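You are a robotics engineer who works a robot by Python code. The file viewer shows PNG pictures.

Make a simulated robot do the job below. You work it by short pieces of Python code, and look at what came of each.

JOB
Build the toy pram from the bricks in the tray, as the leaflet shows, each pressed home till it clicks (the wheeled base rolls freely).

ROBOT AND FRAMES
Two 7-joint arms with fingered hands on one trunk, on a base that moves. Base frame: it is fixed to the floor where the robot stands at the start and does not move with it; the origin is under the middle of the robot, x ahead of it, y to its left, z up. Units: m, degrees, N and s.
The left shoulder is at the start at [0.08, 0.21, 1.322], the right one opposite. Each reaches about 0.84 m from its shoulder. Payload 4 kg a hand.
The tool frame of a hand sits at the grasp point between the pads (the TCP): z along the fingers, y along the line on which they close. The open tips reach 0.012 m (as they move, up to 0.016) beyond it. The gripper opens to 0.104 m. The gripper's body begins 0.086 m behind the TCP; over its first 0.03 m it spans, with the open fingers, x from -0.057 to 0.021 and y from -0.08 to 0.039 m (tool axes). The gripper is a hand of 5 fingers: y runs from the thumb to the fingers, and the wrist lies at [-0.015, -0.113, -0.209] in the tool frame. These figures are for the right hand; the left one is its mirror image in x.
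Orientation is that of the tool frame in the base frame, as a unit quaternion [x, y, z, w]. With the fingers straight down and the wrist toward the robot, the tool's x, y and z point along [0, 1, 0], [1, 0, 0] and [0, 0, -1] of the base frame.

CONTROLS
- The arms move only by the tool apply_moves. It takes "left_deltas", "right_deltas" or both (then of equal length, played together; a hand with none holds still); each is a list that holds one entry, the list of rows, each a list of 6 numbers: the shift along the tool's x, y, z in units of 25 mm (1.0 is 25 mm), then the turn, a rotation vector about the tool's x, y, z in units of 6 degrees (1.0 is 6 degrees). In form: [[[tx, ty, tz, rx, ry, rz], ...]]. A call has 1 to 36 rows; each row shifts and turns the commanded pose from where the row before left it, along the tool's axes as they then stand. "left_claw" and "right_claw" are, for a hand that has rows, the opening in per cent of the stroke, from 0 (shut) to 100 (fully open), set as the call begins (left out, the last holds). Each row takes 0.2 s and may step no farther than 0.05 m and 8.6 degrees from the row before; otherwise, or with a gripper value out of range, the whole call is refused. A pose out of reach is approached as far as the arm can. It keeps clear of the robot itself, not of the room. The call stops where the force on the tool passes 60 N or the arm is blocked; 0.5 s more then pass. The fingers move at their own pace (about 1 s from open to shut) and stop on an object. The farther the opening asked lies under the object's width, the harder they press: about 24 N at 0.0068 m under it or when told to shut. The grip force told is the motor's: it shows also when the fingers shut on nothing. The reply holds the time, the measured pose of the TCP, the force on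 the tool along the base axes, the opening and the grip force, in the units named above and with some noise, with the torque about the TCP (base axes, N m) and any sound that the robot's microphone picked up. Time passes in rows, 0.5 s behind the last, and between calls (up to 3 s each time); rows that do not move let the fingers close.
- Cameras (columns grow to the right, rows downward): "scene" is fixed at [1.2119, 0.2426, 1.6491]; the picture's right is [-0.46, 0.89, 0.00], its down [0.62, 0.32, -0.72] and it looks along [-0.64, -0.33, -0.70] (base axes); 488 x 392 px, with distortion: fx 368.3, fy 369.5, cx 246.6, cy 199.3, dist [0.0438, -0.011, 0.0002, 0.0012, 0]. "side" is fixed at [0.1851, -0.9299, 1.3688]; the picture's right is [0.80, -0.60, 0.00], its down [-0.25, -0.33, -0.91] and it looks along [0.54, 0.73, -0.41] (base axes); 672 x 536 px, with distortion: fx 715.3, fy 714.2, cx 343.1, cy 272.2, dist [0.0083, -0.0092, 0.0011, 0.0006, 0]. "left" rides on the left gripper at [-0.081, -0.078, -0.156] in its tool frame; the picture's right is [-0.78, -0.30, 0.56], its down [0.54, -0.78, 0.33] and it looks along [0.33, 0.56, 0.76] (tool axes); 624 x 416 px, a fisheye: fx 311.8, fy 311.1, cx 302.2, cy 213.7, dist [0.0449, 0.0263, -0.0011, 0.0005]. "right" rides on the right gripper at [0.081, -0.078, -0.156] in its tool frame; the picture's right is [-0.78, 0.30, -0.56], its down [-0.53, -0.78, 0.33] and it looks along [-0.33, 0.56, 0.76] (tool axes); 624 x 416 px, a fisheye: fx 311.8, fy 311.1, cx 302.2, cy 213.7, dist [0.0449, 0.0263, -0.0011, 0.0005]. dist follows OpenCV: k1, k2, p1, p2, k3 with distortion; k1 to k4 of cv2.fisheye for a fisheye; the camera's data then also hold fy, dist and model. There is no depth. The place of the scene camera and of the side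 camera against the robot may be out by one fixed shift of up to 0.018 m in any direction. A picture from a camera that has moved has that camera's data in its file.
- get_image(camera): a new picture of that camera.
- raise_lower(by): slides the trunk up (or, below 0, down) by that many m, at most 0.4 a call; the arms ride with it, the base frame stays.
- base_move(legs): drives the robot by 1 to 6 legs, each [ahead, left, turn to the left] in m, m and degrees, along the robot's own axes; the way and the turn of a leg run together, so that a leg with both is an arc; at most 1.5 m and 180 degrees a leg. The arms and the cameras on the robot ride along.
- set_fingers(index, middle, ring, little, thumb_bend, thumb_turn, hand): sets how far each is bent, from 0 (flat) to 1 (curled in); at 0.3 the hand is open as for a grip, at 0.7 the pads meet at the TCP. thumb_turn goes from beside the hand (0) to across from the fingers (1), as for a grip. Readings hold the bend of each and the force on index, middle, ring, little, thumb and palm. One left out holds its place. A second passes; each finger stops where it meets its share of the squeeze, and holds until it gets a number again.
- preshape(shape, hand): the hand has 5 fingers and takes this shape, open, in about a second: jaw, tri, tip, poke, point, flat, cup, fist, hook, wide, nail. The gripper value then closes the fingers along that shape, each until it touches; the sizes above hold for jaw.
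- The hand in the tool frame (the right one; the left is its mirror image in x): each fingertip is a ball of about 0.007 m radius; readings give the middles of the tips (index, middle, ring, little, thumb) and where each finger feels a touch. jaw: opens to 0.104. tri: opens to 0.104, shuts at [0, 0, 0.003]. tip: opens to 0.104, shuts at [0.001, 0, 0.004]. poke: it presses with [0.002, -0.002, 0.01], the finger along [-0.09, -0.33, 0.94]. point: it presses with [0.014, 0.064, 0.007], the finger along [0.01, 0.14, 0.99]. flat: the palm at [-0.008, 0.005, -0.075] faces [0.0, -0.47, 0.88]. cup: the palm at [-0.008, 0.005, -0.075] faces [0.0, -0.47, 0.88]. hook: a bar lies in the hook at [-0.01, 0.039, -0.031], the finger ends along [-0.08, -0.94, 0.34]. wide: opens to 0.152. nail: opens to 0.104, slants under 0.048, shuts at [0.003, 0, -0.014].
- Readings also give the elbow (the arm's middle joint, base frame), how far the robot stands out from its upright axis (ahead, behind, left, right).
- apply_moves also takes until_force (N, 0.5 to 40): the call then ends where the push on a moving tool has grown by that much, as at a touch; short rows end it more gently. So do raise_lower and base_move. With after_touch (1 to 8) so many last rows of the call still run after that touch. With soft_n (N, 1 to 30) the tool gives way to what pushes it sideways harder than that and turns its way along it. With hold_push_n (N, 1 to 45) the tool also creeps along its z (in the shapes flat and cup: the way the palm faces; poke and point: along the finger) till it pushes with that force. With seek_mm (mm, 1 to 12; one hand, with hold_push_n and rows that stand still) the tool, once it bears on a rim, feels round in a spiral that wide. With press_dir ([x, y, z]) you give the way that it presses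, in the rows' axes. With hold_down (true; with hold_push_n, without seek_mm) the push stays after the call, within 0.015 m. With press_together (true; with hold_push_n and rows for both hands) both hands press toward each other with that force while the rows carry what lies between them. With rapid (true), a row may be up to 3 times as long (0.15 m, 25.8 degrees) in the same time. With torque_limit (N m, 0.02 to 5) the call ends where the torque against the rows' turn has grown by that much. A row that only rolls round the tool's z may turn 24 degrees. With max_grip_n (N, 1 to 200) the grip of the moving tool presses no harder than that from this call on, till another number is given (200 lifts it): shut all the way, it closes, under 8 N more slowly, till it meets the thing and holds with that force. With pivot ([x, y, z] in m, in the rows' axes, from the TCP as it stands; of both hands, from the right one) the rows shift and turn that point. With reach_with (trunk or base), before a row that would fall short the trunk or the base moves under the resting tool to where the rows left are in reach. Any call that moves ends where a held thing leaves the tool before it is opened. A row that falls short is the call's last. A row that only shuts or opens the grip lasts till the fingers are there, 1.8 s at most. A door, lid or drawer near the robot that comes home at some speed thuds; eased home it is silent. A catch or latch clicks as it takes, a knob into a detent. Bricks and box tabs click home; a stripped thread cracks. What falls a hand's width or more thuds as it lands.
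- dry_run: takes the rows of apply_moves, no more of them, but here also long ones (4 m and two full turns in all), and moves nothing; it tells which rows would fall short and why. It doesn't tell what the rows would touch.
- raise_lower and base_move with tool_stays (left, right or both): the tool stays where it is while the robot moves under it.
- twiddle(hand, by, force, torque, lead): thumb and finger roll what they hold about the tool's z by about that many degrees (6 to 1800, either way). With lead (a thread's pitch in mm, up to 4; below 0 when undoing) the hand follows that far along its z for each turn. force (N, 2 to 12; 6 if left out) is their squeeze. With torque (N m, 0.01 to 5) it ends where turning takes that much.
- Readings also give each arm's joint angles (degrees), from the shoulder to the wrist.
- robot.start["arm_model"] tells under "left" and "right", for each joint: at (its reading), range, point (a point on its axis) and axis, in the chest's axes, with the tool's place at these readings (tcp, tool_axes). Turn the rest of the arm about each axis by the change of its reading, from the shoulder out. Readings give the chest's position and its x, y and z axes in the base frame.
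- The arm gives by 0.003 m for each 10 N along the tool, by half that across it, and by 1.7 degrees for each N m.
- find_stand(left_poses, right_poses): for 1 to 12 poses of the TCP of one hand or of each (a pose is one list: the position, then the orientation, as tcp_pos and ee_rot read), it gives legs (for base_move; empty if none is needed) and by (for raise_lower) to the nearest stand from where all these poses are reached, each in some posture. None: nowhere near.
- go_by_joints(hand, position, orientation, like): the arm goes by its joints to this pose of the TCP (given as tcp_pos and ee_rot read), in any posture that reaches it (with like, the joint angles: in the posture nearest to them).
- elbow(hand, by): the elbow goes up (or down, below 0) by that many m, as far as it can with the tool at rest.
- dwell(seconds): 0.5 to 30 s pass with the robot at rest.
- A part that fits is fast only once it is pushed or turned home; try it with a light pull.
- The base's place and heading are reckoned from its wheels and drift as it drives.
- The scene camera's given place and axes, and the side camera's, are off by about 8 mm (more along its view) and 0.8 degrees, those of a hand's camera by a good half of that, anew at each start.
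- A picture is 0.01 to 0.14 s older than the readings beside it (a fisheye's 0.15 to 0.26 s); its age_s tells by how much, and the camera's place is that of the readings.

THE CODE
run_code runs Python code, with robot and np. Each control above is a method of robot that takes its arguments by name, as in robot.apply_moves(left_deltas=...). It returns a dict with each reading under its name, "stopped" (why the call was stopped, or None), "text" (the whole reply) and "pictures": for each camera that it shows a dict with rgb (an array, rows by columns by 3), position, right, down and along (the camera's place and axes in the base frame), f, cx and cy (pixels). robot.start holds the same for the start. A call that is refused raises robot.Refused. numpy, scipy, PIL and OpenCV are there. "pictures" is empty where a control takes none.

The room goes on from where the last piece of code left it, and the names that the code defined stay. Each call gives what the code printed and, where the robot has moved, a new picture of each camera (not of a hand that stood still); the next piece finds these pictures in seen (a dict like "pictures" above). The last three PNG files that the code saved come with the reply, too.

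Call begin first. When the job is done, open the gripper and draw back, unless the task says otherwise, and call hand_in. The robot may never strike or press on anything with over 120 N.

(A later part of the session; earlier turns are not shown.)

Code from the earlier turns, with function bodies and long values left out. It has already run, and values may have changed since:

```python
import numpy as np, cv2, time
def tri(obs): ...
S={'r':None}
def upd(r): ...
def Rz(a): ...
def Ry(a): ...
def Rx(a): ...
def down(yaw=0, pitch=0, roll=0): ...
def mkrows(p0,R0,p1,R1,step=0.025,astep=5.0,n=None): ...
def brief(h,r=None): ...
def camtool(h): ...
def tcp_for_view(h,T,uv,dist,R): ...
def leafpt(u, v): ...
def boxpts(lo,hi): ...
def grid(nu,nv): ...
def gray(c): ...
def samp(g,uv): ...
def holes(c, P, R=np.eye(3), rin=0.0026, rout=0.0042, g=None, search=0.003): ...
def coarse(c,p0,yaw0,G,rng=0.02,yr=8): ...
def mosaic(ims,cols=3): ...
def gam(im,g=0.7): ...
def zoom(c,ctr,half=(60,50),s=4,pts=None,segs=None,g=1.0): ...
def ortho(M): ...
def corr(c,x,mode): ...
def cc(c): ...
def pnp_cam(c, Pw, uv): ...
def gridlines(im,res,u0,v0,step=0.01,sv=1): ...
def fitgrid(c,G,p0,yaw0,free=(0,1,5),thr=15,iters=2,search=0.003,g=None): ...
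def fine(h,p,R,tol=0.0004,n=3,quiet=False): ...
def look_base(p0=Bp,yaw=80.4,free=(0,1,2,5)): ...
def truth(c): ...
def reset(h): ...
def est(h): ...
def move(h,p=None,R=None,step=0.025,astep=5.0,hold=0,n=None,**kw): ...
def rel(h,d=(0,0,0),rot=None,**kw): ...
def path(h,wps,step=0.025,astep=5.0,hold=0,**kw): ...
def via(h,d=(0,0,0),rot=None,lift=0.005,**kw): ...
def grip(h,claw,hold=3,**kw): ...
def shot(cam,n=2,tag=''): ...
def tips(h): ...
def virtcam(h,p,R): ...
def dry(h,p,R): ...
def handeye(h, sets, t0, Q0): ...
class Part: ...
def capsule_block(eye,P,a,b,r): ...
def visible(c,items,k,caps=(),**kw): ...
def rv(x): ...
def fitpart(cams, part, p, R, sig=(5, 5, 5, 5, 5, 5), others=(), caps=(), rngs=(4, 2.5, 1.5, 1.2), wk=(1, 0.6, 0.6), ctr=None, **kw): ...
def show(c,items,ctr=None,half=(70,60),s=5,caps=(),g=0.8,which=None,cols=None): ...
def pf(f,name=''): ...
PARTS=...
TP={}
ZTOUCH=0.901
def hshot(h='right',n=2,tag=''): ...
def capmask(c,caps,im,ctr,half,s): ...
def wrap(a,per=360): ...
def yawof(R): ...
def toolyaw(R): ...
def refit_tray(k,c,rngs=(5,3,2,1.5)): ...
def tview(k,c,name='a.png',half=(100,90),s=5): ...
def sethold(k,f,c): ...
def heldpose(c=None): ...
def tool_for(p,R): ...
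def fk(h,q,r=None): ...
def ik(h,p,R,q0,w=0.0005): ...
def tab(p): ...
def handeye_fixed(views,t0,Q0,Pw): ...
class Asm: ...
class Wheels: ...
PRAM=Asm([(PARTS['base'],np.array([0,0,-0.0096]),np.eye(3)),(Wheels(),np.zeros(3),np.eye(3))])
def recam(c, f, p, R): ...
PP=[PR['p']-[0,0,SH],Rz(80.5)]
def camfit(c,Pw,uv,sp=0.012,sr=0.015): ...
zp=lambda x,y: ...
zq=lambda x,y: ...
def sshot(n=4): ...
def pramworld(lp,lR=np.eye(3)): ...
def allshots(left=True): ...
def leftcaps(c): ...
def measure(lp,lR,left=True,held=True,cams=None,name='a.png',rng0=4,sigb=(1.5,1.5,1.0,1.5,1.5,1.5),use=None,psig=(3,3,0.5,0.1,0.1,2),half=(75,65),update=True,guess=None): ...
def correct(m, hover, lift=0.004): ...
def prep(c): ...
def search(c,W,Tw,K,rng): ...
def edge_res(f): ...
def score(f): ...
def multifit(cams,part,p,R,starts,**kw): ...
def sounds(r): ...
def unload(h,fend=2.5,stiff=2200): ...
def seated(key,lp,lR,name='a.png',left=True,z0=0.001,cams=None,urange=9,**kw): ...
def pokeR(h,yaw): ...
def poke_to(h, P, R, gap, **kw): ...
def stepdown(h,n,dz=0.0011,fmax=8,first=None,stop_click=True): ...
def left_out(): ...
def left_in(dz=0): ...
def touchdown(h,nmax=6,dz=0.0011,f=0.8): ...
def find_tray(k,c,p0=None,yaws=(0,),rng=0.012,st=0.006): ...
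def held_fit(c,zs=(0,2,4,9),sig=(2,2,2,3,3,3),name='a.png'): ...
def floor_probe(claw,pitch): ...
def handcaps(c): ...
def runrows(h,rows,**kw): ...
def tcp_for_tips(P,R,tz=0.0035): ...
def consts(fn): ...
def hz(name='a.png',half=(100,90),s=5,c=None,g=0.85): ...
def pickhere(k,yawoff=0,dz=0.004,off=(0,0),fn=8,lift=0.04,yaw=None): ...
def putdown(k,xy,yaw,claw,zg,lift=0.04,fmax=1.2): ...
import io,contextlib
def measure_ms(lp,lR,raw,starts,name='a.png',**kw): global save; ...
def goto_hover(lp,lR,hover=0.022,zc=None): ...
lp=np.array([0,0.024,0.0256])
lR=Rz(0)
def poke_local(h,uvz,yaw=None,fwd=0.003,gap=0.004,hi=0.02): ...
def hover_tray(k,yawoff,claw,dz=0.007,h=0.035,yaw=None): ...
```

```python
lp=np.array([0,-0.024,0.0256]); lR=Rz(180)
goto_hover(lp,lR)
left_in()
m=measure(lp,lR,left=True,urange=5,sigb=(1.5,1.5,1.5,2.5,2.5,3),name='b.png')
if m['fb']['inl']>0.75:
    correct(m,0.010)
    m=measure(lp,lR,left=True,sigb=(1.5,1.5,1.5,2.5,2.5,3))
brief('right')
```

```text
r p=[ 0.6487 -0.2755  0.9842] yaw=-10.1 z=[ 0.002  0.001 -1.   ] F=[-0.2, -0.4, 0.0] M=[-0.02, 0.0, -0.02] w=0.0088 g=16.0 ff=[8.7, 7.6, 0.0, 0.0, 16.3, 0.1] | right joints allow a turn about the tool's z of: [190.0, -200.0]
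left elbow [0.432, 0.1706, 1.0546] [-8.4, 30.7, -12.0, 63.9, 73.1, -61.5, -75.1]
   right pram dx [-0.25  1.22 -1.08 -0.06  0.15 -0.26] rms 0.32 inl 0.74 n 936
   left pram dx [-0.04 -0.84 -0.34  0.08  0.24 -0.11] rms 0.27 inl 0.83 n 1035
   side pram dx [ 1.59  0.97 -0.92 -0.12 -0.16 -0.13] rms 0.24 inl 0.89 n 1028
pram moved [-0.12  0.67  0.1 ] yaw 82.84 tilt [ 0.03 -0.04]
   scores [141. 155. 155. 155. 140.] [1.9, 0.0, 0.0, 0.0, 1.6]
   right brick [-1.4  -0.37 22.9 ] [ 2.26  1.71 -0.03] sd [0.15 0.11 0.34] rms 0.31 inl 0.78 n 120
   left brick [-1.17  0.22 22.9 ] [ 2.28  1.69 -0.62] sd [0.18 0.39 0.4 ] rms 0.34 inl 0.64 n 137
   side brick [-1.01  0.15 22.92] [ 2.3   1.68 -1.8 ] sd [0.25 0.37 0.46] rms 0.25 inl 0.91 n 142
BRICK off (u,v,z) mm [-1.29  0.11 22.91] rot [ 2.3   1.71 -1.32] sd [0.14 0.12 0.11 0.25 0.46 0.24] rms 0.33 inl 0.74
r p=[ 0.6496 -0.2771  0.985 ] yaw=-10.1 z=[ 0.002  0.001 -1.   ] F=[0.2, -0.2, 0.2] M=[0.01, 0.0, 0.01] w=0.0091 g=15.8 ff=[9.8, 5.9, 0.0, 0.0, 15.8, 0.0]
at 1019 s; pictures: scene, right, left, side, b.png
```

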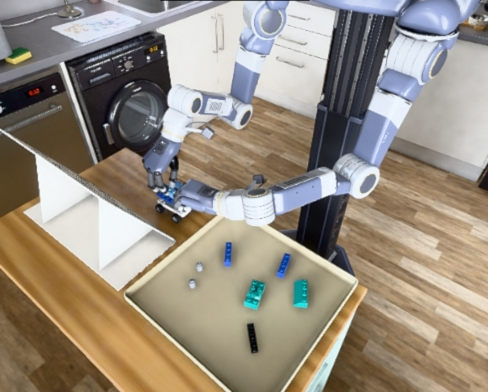

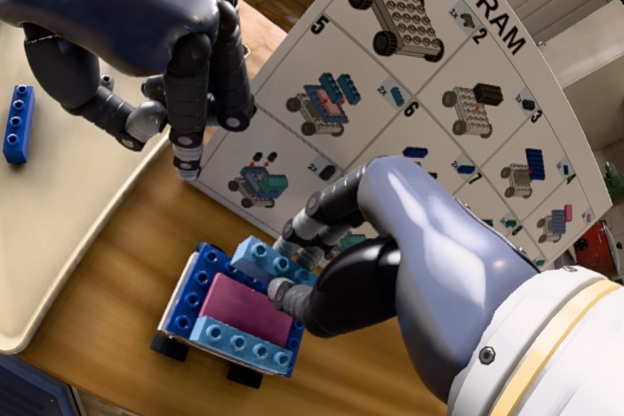

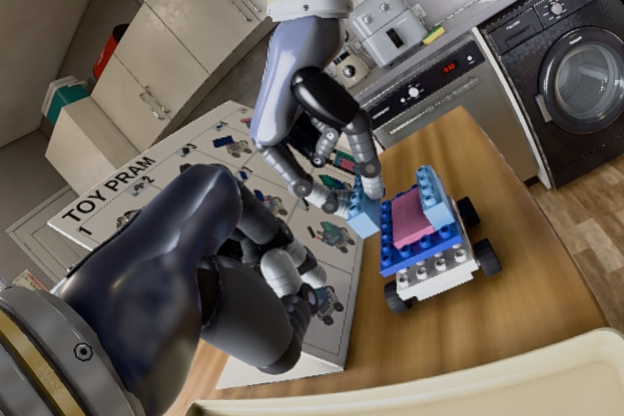

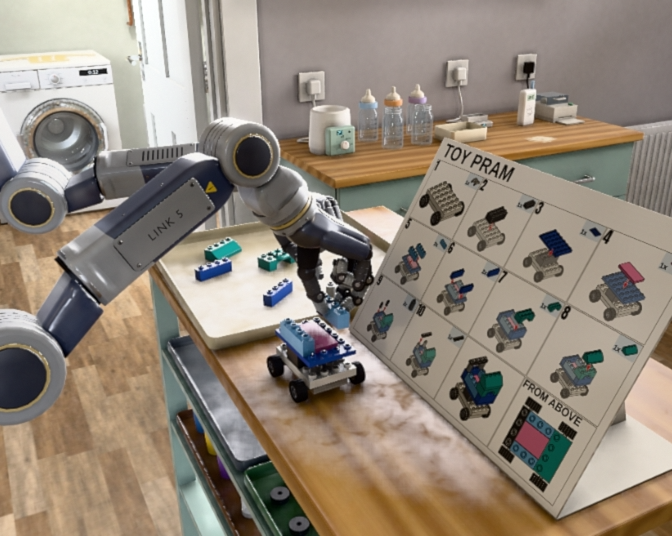

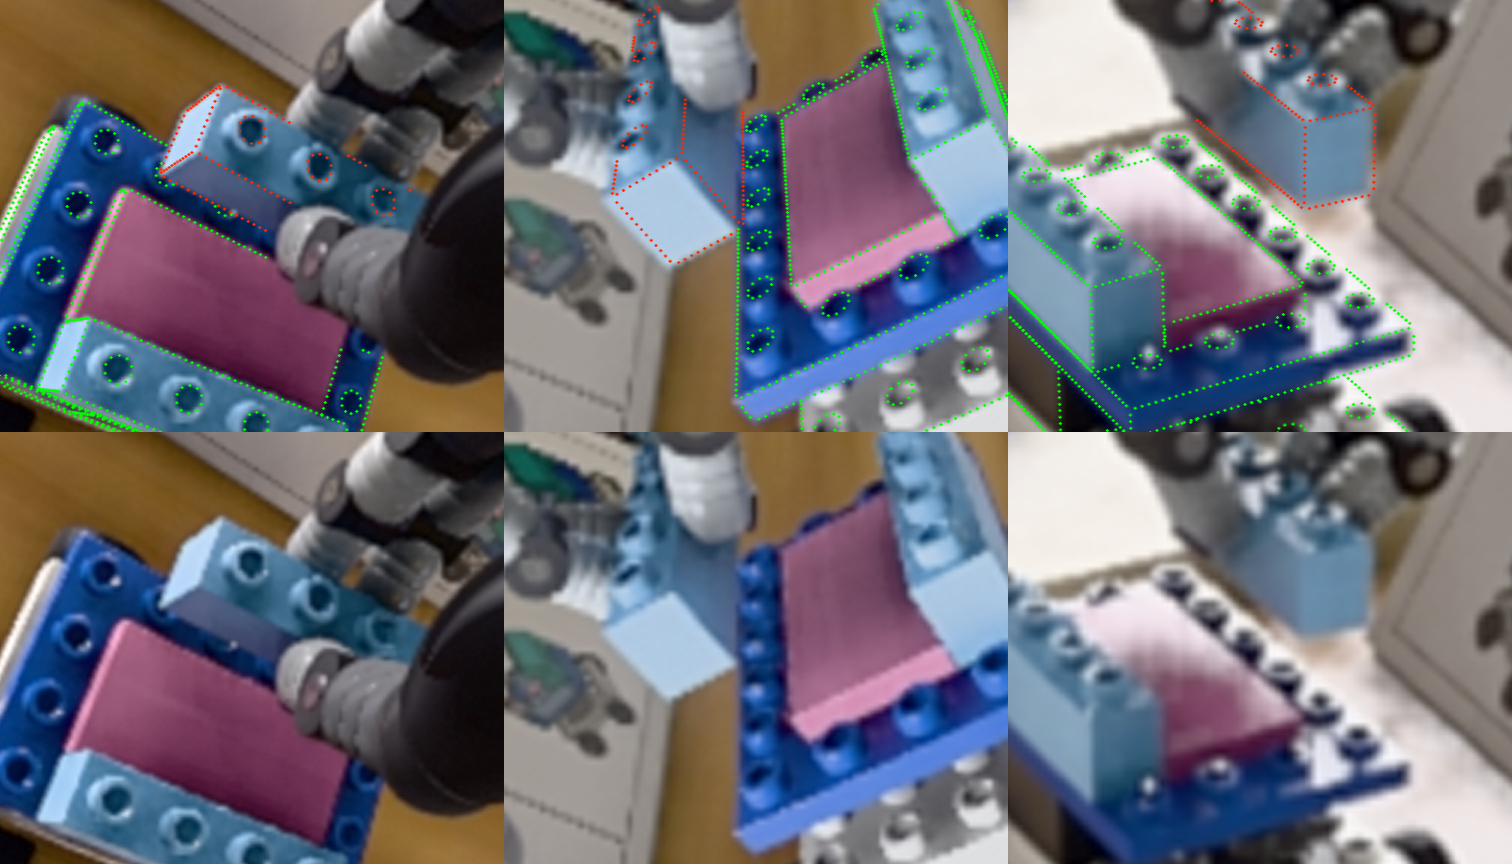

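```python
m=measure_ms(lp,lR,m['raw'],[(-1,0,22.5,2,2,-1),(-0.5,0,22.5,2,3.5,-1),(0,0,22.5,1,3,-2)],sigb=(1.5,1.5,1.5,2.5,2.5,3),name='b.png')
correct(m,0.010)
m=measure(lp,lR,left=True,sigb=(1.5,1.5,1.5,2.5,2.5,3))
brief('right')
```

```text
(-1, 0, 22.5, 2, 2, -1) -> [-1.5 -0.4 22.9] [ 2.5  1.8 -3.7] 154
(-0.5, 0, 22.5, 2, 3.5, -1) -> [-1.5 -0.4 22.9] [ 2.6  1.8 -3.7] 154
(0, 0, 22.5, 1, 3, -2) -> [-1.5 -0.5 22.9] [ 2.5  1.8 -3.7] 155
   right pram dx [-0.25  1.28 -1.01 -0.01  0.16 -0.22] rms 0.31 inl 0.75 n 939
   left pram dx [-0.02 -0.85 -0.35  0.08  0.24 -0.09] rms 0.27 inl 0.82 n 1035
   side pram dx [ 1.6   0.96 -0.92 -0.12 -0.16 -0.11] rms 0.24 inl 0.89 n 1028
pram moved [-1.17  0.54  0.1 ] yaw 82.81 tilt [ 0.03 -0.04]
   scores [154. 155. 155. 155. 154.] [0.1, 0.0, 0.0, 0.1, 0.2]
   right brick [-1.48 -0.07 22.92] [ 2.62  1.81 -1.78] sd [0.16 0.12 0.46] rms 0.32 inl 0.80 n 122
   left brick [-1.3  -0.88 22.91] [ 2.66  1.76 -2.87] sd [0.16 0.36 0.33] rms 0.32 inl 0.79 n 138
   side brick [-1.29 -0.38 22.94] [ 2.63  1.78 -3.64] sd [0.24 0.38 0.44] rms 0.25 inl 0.87 n 146
BRICK off (u,v,z) mm [-1.48 -0.42 22.94] rot [ 2.64  1.79 -3.72] sd [0.14 0.15 0.1  0.26 0.5  0.23] rms 0.33 inl 0.74
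   right pram dx [-0.38  0.41  0.42  0.07  0.34 -0.08] rms 0.24 inl 0.90 n 913
   left pram dx [-0.14 -1.31 -0.45  0.09  0.18 -0.1 ] rms 0.27 inl 0.82 n 951
   side pram dx [ 1.6   0.89 -1.04 -0.11 -0.17 -0.09] rms 0.25 inl 0.89 n 950
pram moved [-0.87  0.45  0.07] yaw 82.80 tilt [ 0.08 -0.05]
   scores [208. 207. 207. 207. 207.] [0.0, 0.0, 0.0, 0.0, 0.1]
   right brick [ 1.17 -0.47  9.15] [-2.01 -1.48  1.27] sd [0.15 0.1  0.33] rms 0.24 inl 0.89 n 122
   left brick [ 1.08 -0.56  9.15] [-2.02 -1.5   1.53] sd [0.12 0.33 0.26] rms 0.26 inl 0.85 n 146
   side brick [ 1.29 -0.39  9.16] [-2.04 -1.48  1.15] sd [0.25 0.37 0.51] rms 0.30 inl 0.83 n 141
BRICK off (u,v,z) mm [ 1.18 -0.43  9.17] rot [-2.03 -1.5   1.27] sd [0.11 0.11 0.1  0.22 0.37 0.19] rms 0.27 inl 0.86
r p=[ 0.6481 -0.2754  0.9716] yaw=-6.5 z=[ 0.054  0.03  -0.998] F=[0.1, 0.8, -0.2] M=[0.0, -0.01, -0.01] w=0.0093 g=16.3 ff=[9.5, 6.1, 0.1, 0.0, 15.5, 0.1]
at 1022 s; pictures: scene, right, side, b.png, a.png
```

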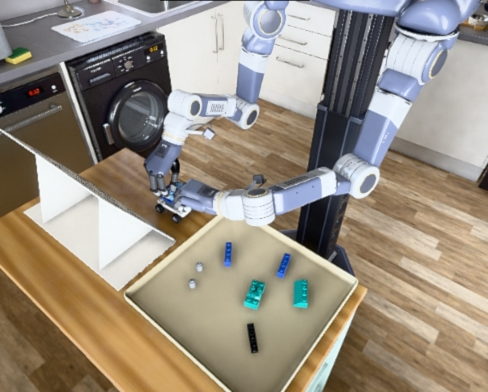

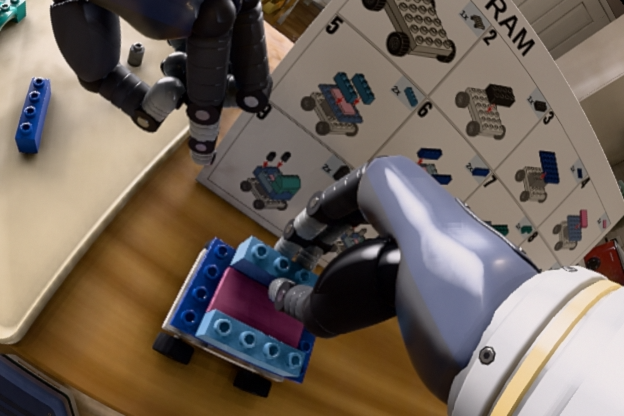

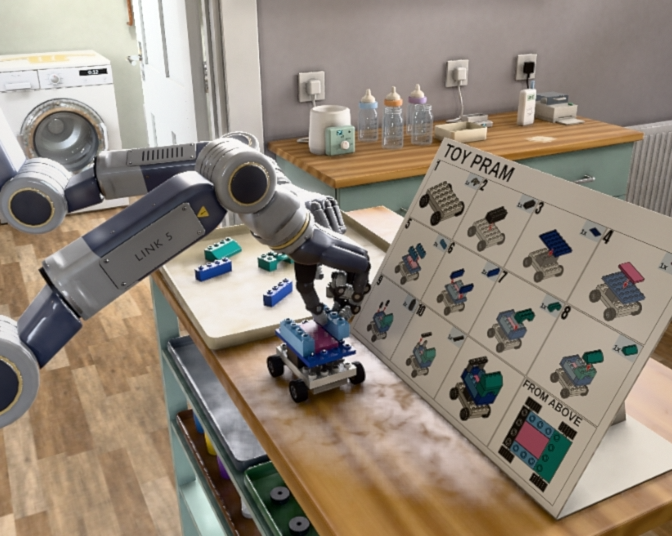

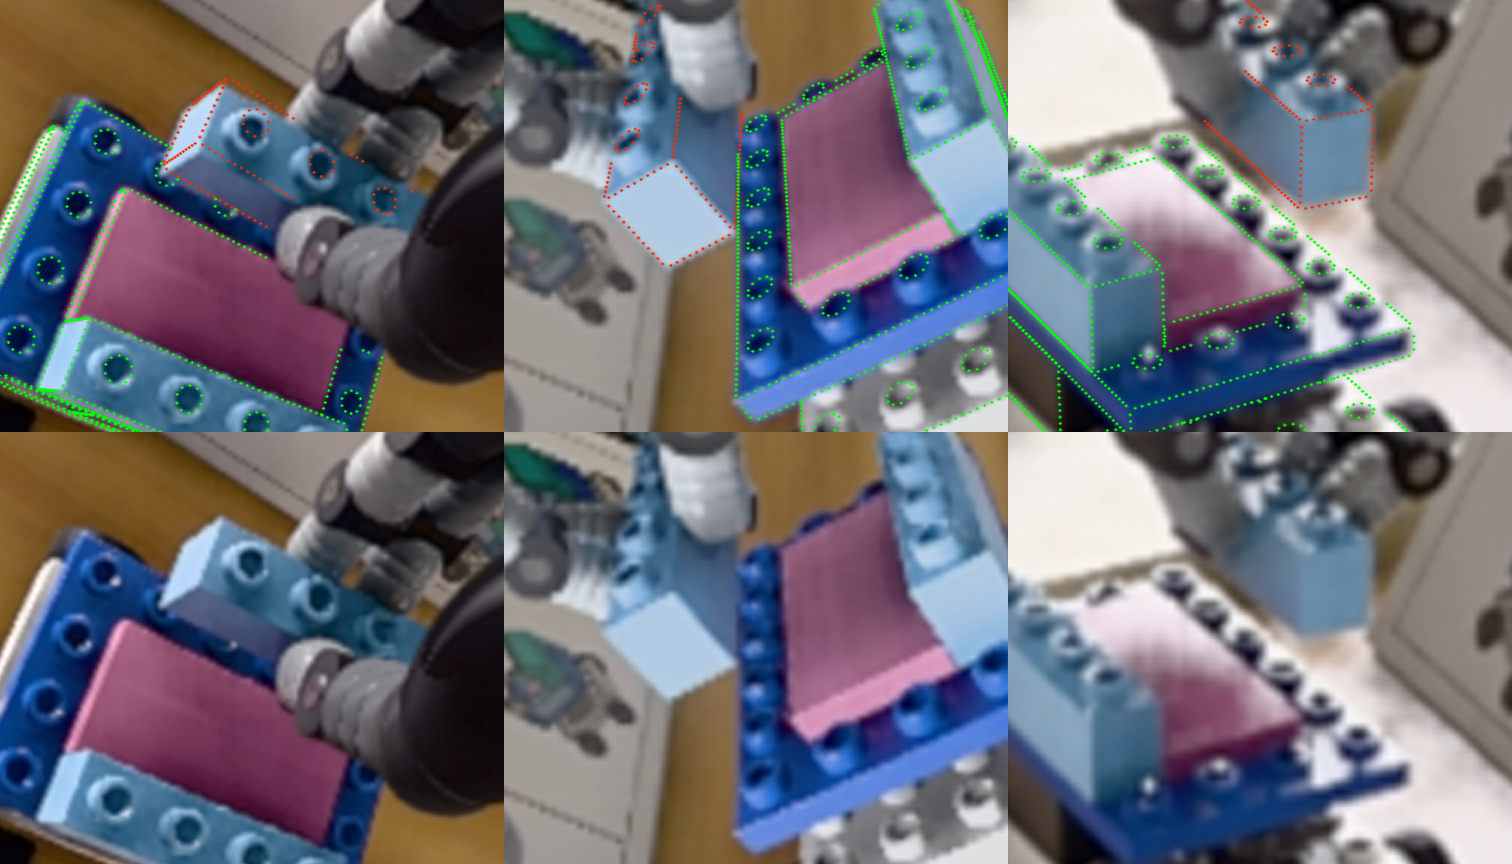

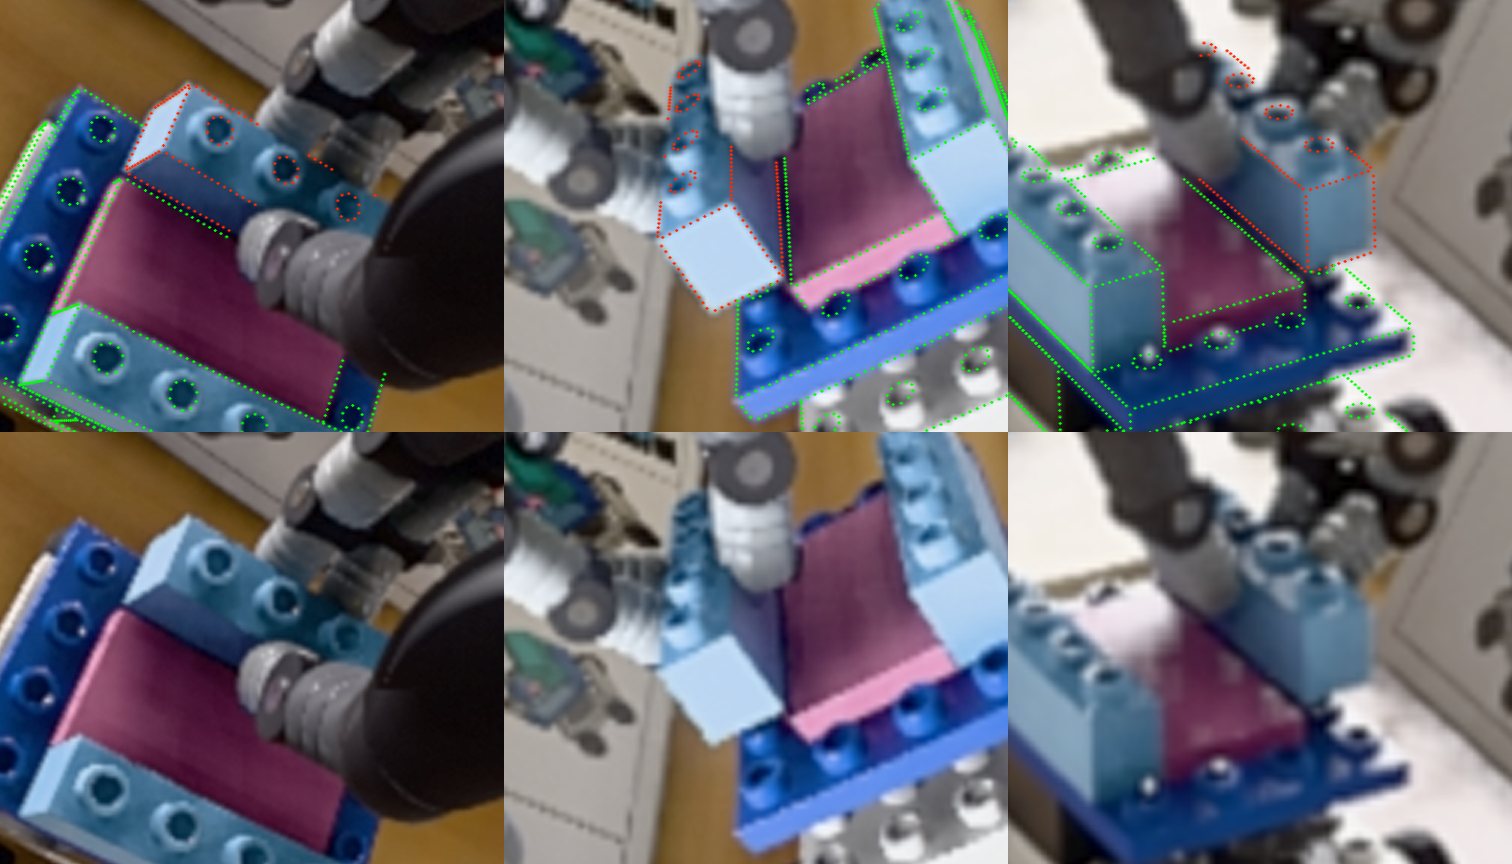

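```python
def biased(m,du=0,dv=0):
    m2=dict(m); m2['e']=m['e']-np.array([du,dv,0]); return m2
correct(biased(m,0,-0.4),0.009)
m=measure(lp,lR,left=True,sigb=(1.5,1.5,1.5,2.5,2.5,3),name='b.png')
e=m['e']; er=m['er']
if m['fb']['inl']>0.75 and abs(er[2])<0.8 and np.abs(er[:2]).max()<1.3 and np.abs(e[:2]).max()<1.5:
    rel('right',PP[1]@np.array([-e[0]*1e-3,(-0.4-e[1])*1e-3,(7.0-e[2])*1e-3-0.0002]),n=1,hold=2,quiet=True)
    stepdown('right',7,dz=0.0011,fmax=4)
    m=measure(lp,lR,left=True,sigb=(1.5,1.5,1.5,2.5,2.5,3))
```

```text
right pram dx [-0.34  0.19  0.02 -0.    0.28 -0.15] rms 0.28 inl 0.85 n 910
   left pram dx [-0.06 -0.82 -0.42  0.1   0.2   0.02] rms 0.27 inl 0.82 n 952
   side pram dx [ 1.56  1.08 -0.9  -0.12 -0.17 -0.02] rms 0.25 inl 0.89 n 946
pram moved [-1.17  0.55  0.09] yaw 82.68 tilt [ 0.07 -0.03]
   scores [191. 191. 191. 191. 191.] [0.0, 0.0, 0.0, 0.1, 0.1]
   right brick [ 0.3  -0.25  9.18] [ 0.48 -0.69  1.92] sd [0.15 0.11 0.33] rms 0.29 inl 0.81 n 123
   left brick [ 0.25 -0.12  9.2 ] [ 0.49 -0.73  2.3 ] sd [0.13 0.34 0.27] rms 0.24 inl 0.87 n 142
   side brick [0.36 0.08 9.21] [ 0.49 -0.74  1.3 ] sd [0.27 0.36 0.5 ] rms 0.23 inl 0.92 n 137
BRICK off (u,v,z) mm [0.35 0.03 9.22] rot [ 0.49 -0.75  1.83] sd [0.12 0.11 0.1  0.22 0.42 0.2 ] rms 0.28 inl 0.84
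at 1024 s; pictures: scene, side, b.png
```

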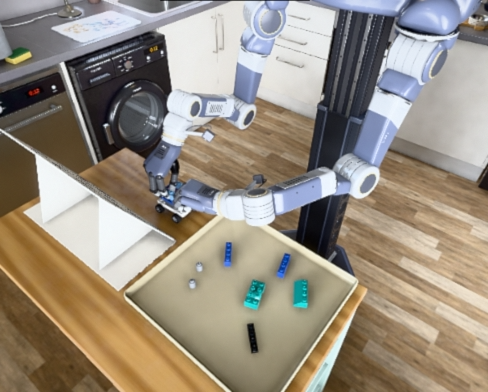

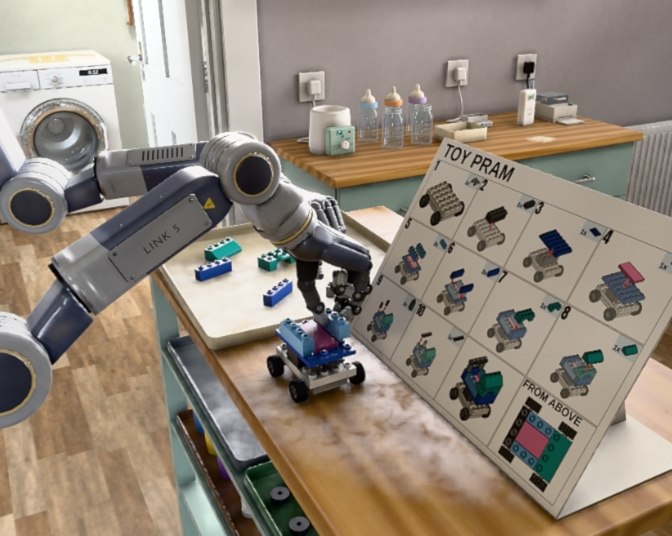

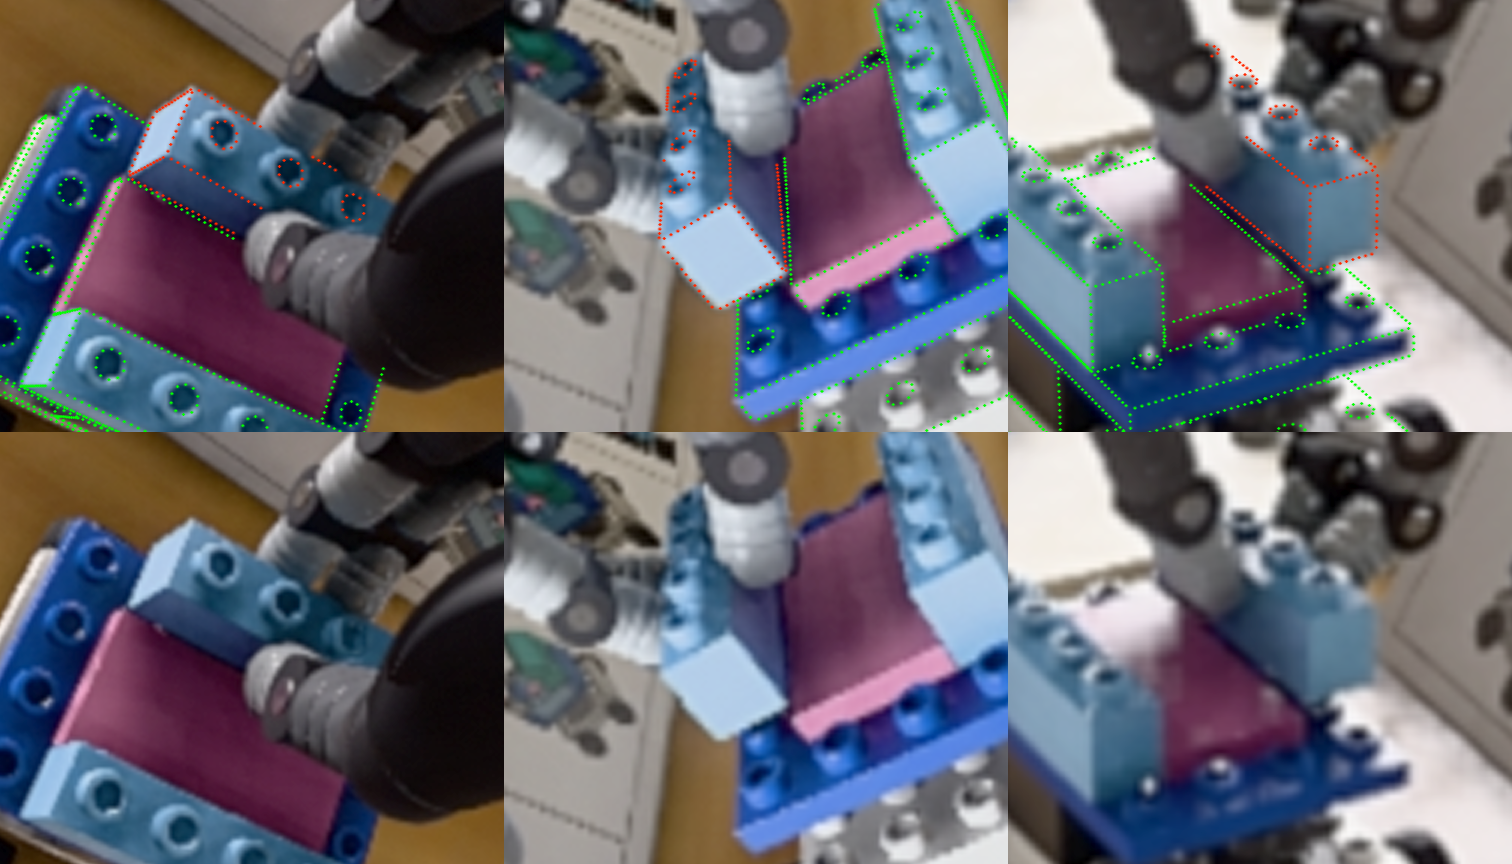

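```python
grip('right',0,hold=4,max_grip_n=200)
m=measure(lp,lR,left=True,sigb=(1.5,1.5,1.5,2.5,2.5,3),name='b.png')
def settle(lp,lR,hover,du=0,dv=0,n=3,tol=(0.6,1.2,0.7),m=None,left=True,sigb=(1.5,1.5,1.5,2.5,2.5,3),mininl=0.72):
    for i in range(n):
        correct(biased(m,du,dv),hover)
        with contextlib.redirect_stdout(io.StringIO()):
            m=measure(lp,lR,left=left,sigb=sigb)
        e=m['e']; er=m['er']; print('off',e.round(2),'rot',er.round(2),'inl %.2f'%m['fb']['inl'])
        if m['fb']['inl']<mininl: return m,False
        if max(abs(e[0]-du),abs(e[1]-dv))<tol[0]*2 and np.abs(er[:2]).max()<tol[1] and abs(er[2])<tol[2]: return m,True
    return m,False
m,ok=settle(lp,lR,0.009,dv=-0.4,m=m)
print(ok)
```

```text
r p=[ 0.6476 -0.2769  0.9696] yaw=-7.5 z=[ 0.013  0.009 -1.   ] F=[0.3, 0.0, -0.4] M=[-0.02, 0.0, 0.03] w=0.0072 g=24.1 ff=[13.3, 10.9, 0.0, 0.1, 24.0, 0.1] | right joints allow a turn about the tool's z of: [80.0, -190.0]
   right pram dx [-0.2   0.09 -0.17 -0.02  0.25 -0.23] rms 0.28 inl 0.85 n 909
   left pram dx [-0.23 -0.97 -0.21  0.09  0.18  0.01] rms 0.28 inl 0.80 n 953
   side pram dx [ 1.54  0.97 -1.05 -0.11 -0.18 -0.04] rms 0.25 inl 0.88 n 946
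pram moved [-0.31  0.39  0.06] yaw 82.70 tilt [ 0.07 -0.04]
   scores [193. 193. 193. 193. 193.] [0.0, 0.0, 0.0, 0.0, 0.0]
   right brick [0.38 0.2  8.79] [ 1.8  -0.88  4.36] sd [0.14 0.11 0.32] rms 0.26 inl 0.88 n 123
   left brick [0.19 0.26 8.78] [ 1.76 -0.93  3.63] sd [0.13 0.34 0.28] rms 0.29 inl 0.83 n 147
   side brick [0.64 0.39 8.83] [ 1.8  -0.94  3.12] sd [0.29 0.36 0.57] rms 0.24 inl 0.92 n 135
BRICK off (u,v,z) mm [0.35 0.39 8.83] rot [ 1.79 -0.93  3.62] sd [0.12 0.12 0.1  0.22 0.38 0.2 ] rms 0.29 inl 0.84
off [-1.14 -0.01 10.14] rot [ 1.91 -1.68  6.33] inl 0.76
off [-0.68  0.4   6.07] rot [-0.46  0.17 -1.24] inl 0.74
off [-1.47  0.44  6.58] rot [-0.48  1.85 -1.15] inl 0.76
False
at 1033 s; pictures: scene, right, side, b.png, a.png
```

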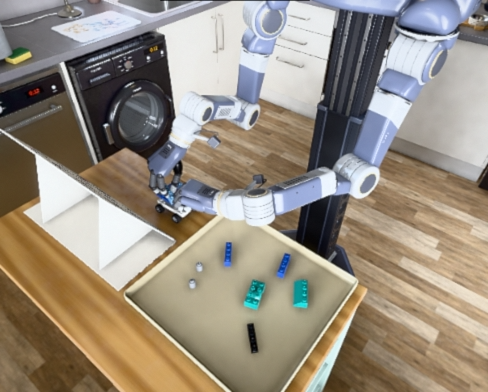

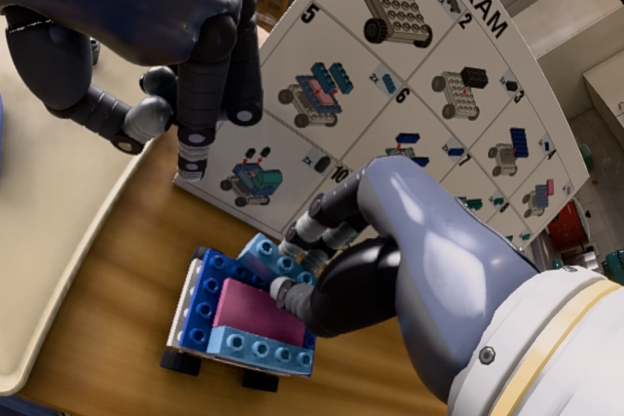

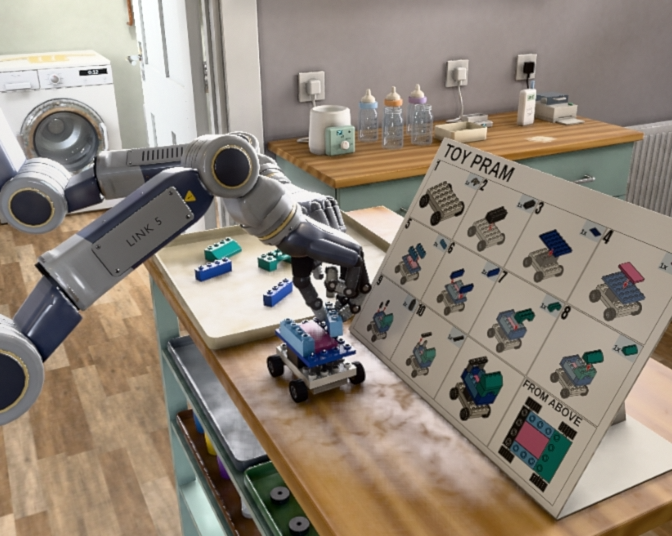

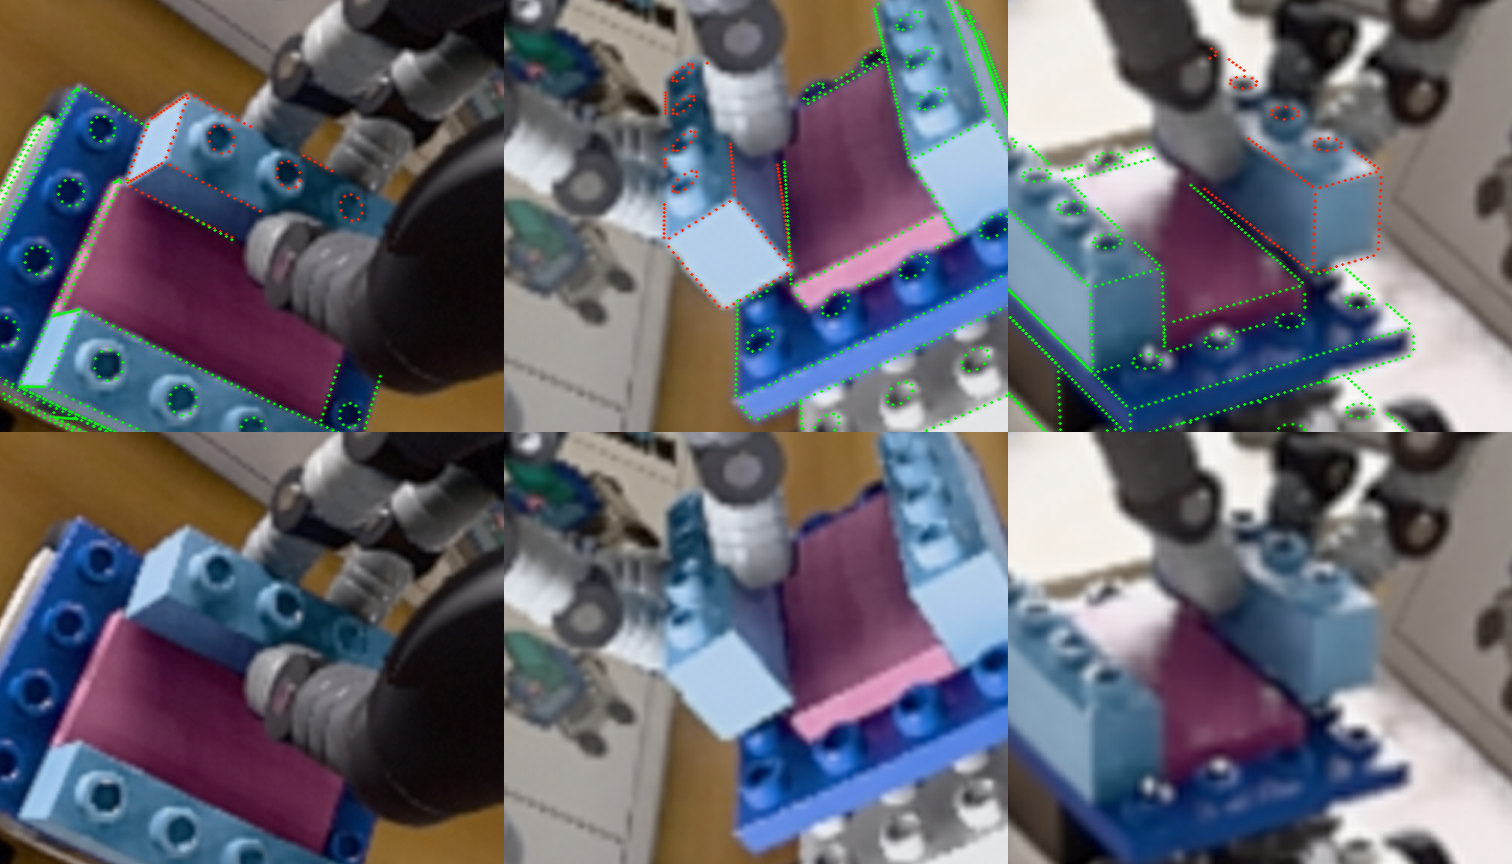

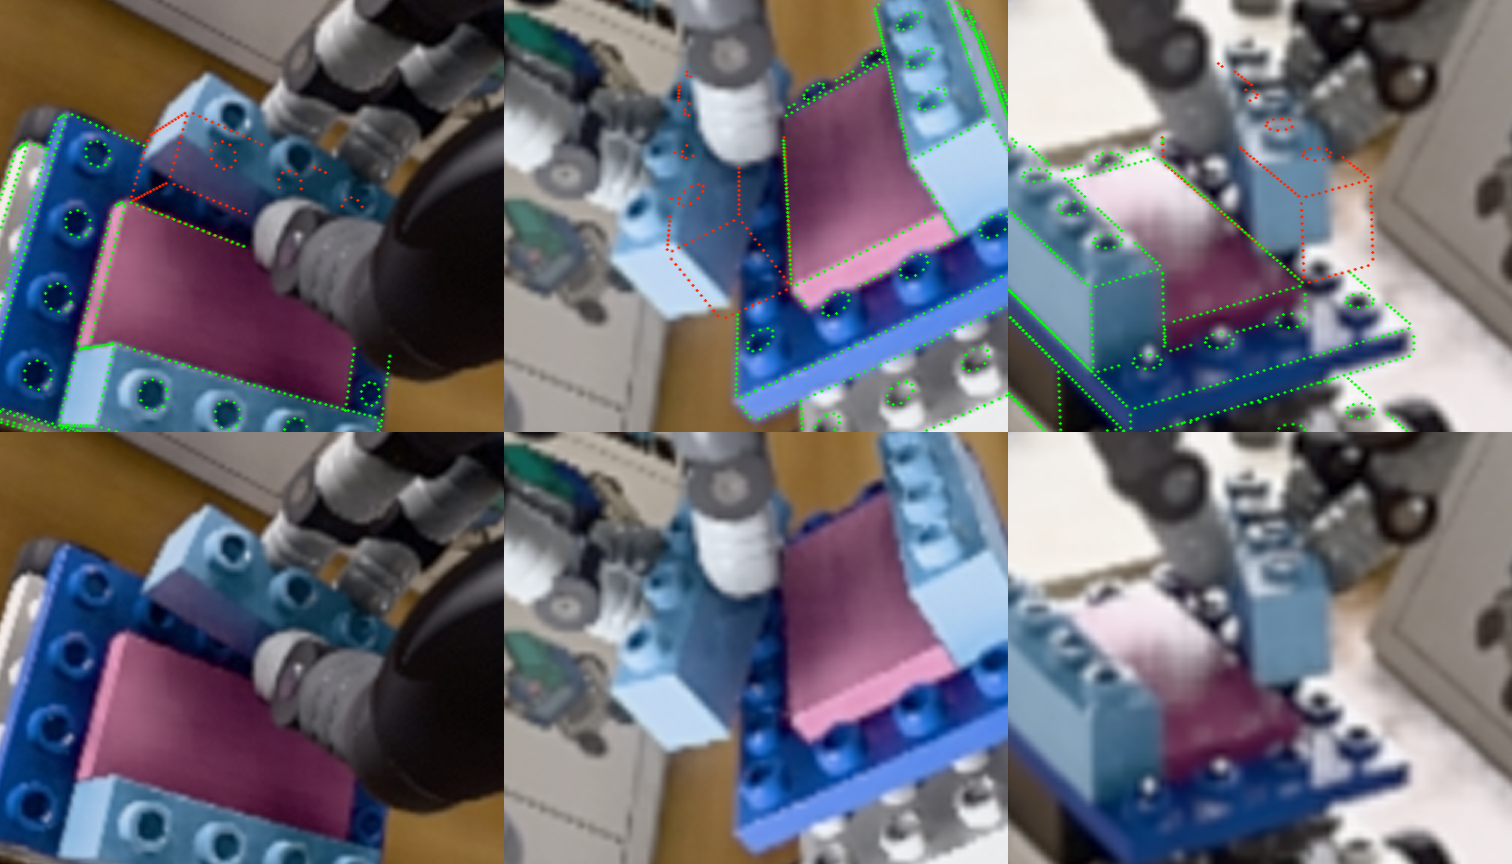

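```python
brief('right'); print(np.array(S['r']['right_fingertips'])[[0,1,4]].round(4).tolist(),S['r'].get('right_touch'))
raw=m['raw']
m=measure_ms(lp,lR,raw,[(0,-2,10,0,0,-20),(0,-2,10,0,5,-20),(0,-2,10,3,3,-15),(0,-1,10,0,3,-25),(0,-3,11,3,0,-18)],sigb=(2.5,2.5,2.5,4,4,4))
```

```text
r p=[ 0.6508 -0.274   0.9738] yaw=-16.3 z=[ 0.058 -0.047 -0.997] F=[-0.5, 0.1, 0.1] M=[0.04, 0.0, -0.01] w=0.0084 g=23.7 ff=[11.4, 9.4, 0.0, 0.1, 20.9, 0.1]
[[0.0059, 0.0094, 0.0035], [-0.0116, 0.0101, 0.0029], [0.0005, -0.0126, 0.0021]] [[0.0058, 0.008, 0.0037], [-0.0113, 0.0049, 0.0029], None, None, [-0.0013, -0.0092, 0.0032]]
(0, -2, 10, 0, 0, -20) -> [-0.9 -1.1 11.9] [ -0.6   5.3 -19.4] 149
(0, -2, 10, 0, 5, -20) -> [-1.  -1.1 11.9] [ -0.8   5.4 -19.4] 150
(0, -2, 10, 3, 3, -15) -> [-0.7 -0.9 12.8] [ -1.2   6.7 -19.1] 149
(0, -1, 10, 0, 3, -25) -> [-0.9 -1.1 11.9] [ -0.5   5.3 -19.4] 149
(0, -3, 11, 3, 0, -18) -> [-1.1 -1.7 11.8] [  0.    4.8 -21.4] 119
   right pram dx [ 0.17 -0.08 -0.84  0.22  0.02 -0.14] rms 0.29 inl 0.82 n 916
   left pram dx [-0.45 -0.98 -0.35  0.13  0.21 -0.07] rms 0.27 inl 0.83 n 989
   side pram dx [ 1.3   1.03 -0.96 -0.12 -0.16 -0.05] rms 0.24 inl 0.88 n 974
pram moved [-0.59  0.67  0.04] yaw 82.76 tilt [ 0.05 -0.04]
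   scores [150. 150. 147. 149. 149.] [0.0, 0.0, 0.7, 0.8, 1.0]
   right brick [-0.73 -0.87 11.91] [ -0.76   5.38 -19.53] sd [0.21 0.17 0.63] rms 0.38 inl 0.64 n 116
   left brick [-1.26 -1.61 11.92] [ -0.76   5.49 -18.24] sd [0.16 0.32 0.35] rms 0.26 inl 0.89 n 128
   side brick [-1.31 -1.29 11.9 ] [ -0.71   5.43 -20.29] sd [0.26 0.39 0.36] rms 0.26 inl 0.85 n 145
BRICK off (u,v,z) mm [-0.98 -1.11 11.92] rot [ -0.76   5.4  -19.4 ] sd [0.12 0.14 0.11 0.32 0.47 0.21] rms 0.33 inl 0.75
at 1033 s; pictures: a.png
```

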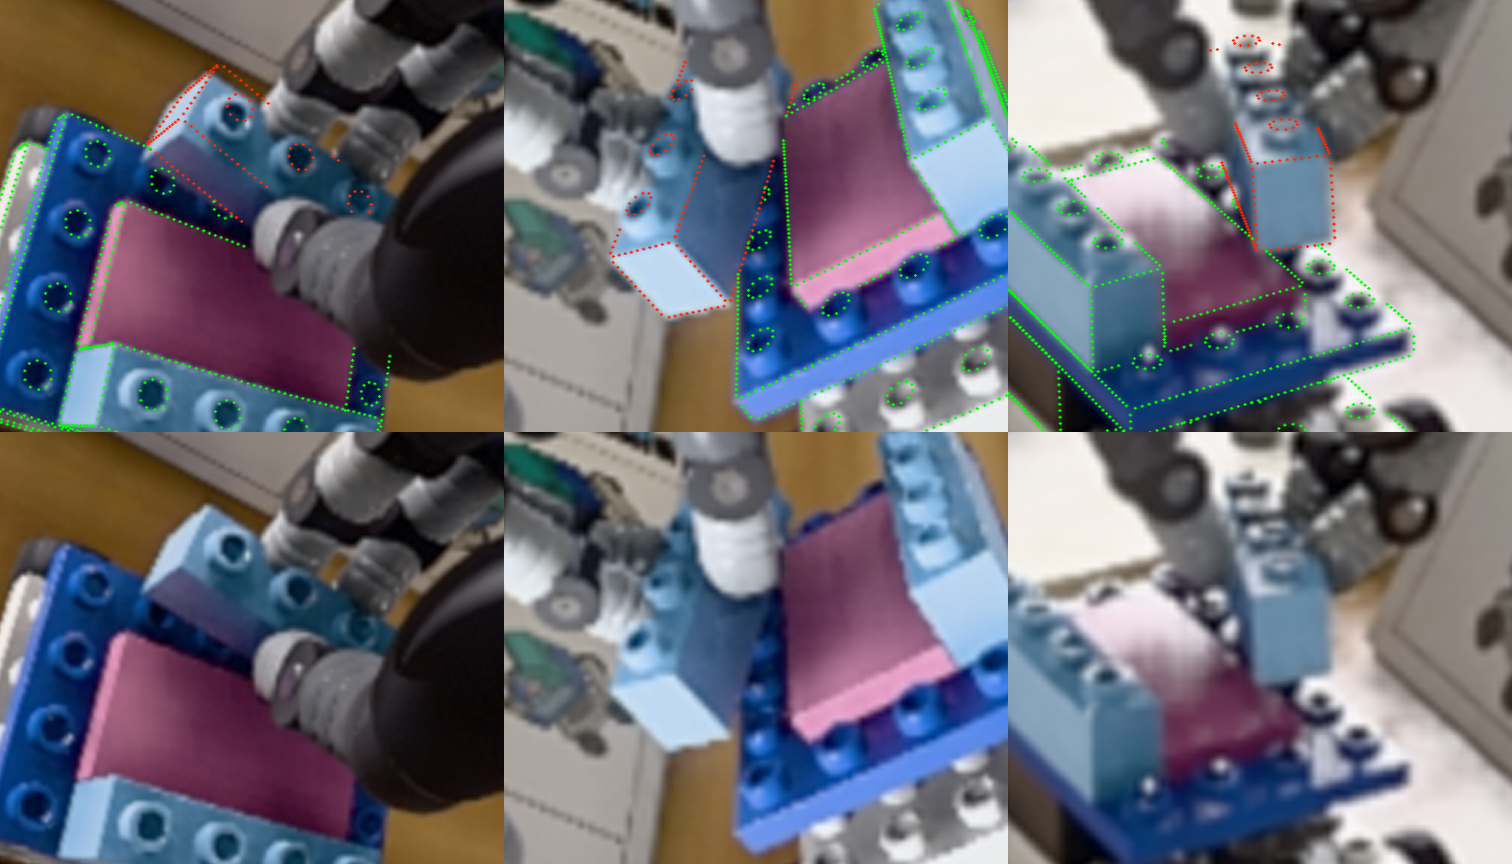

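```python
grip('right',0,hold=4,max_grip_n=9)
for i in range(8):
    r=upd(robot.dwell(seconds=0.5))
    print(np.array(r['right_fingertips'])[[0,1,4]].round(4).tolist(),r['right_finger forces'],r['right_width'], r.get('right_finger bend'))
print([k for k in r.keys() if k.startswith('right')])
```

```text
r p=[ 0.6508 -0.274   0.9738] yaw=-16.3 z=[ 0.058 -0.047 -0.997] F=[-0.4, -0.2, 0.0] M=[-0.03, 0.0, 0.04] w=0.0091 g=9.1 ff=[4.0, 4.6, 0.0, 0.0, 8.6, 0.0] | right joints allow a turn about the tool's z of: [180.0, -210.0]
[[0.0083, 0.0082, 0.0035], [-0.0085, 0.0119, 0.0038], [-0.0007, -0.0134, 0.0035]] [3.9, 4.3, 0.0, 0.0, 8.2, 0.0] 0.0098 None
[[0.0083, 0.0082, 0.0035], [-0.0085, 0.0119, 0.0038], [-0.0007, -0.0134, 0.0035]] [4.0, 4.3, 0.0, 0.0, 8.3, 0.1] 0.0098 None
[[0.0083, 0.0082, 0.0035], [-0.0087, 0.0108, 0.0044], [0.0014, -0.0146, 0.002]] [4.4, 3.9, 0.0, 0.0, 8.3, 0.1] 0.0101 None
[[0.0083, 0.0082, 0.0035], [-0.0087, 0.0108, 0.0044], [0.0014, -0.0146, 0.002]] [4.4, 3.9, 0.0, 0.0, 8.3, 0.1] 0.0101 None
[[0.0083, 0.0082, 0.0035], [-0.0087, 0.0108, 0.0044], [0.0014, -0.0146, 0.002]] [4.5, 3.9, 0.0, 0.0, 8.2, 0.1] 0.0101 None
[[0.0083, 0.0082, 0.0035], [-0.0087, 0.0108, 0.0044], [0.0014, -0.0146, 0.002]] [4.3, 4.0, 0.0, 0.0, 8.2, 0.1] 0.0101 None
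[[0.0083, 0.0082, 0.0035], [-0.0087, 0.0108, 0.0044], [0.0014, -0.0146, 0.002]] [4.4, 3.9, 0.0, 0.0, 8.3, 0.0] 0.0101 None
[[0.0088, 0.0092, 0.004], [-0.0087, 0.0108, 0.0044], [0.0008, -0.0139, 0.0016]] [4.0, 4.0, 0.0, 0.1, 7.9, 0.0] 0.0104 None
['right_tcp_pos', 'right_ee_rot', 'right_ft_force', 'right_mean force', 'right_moment', 'right_width', 'right_grasp_force', 'right_shape', 'right_bend', 'right_finger forces', 'right_fingertips', 'right_touch', 'right_joint angles', 'right_elbow']
at 1039 s; pictures: scene, side
```

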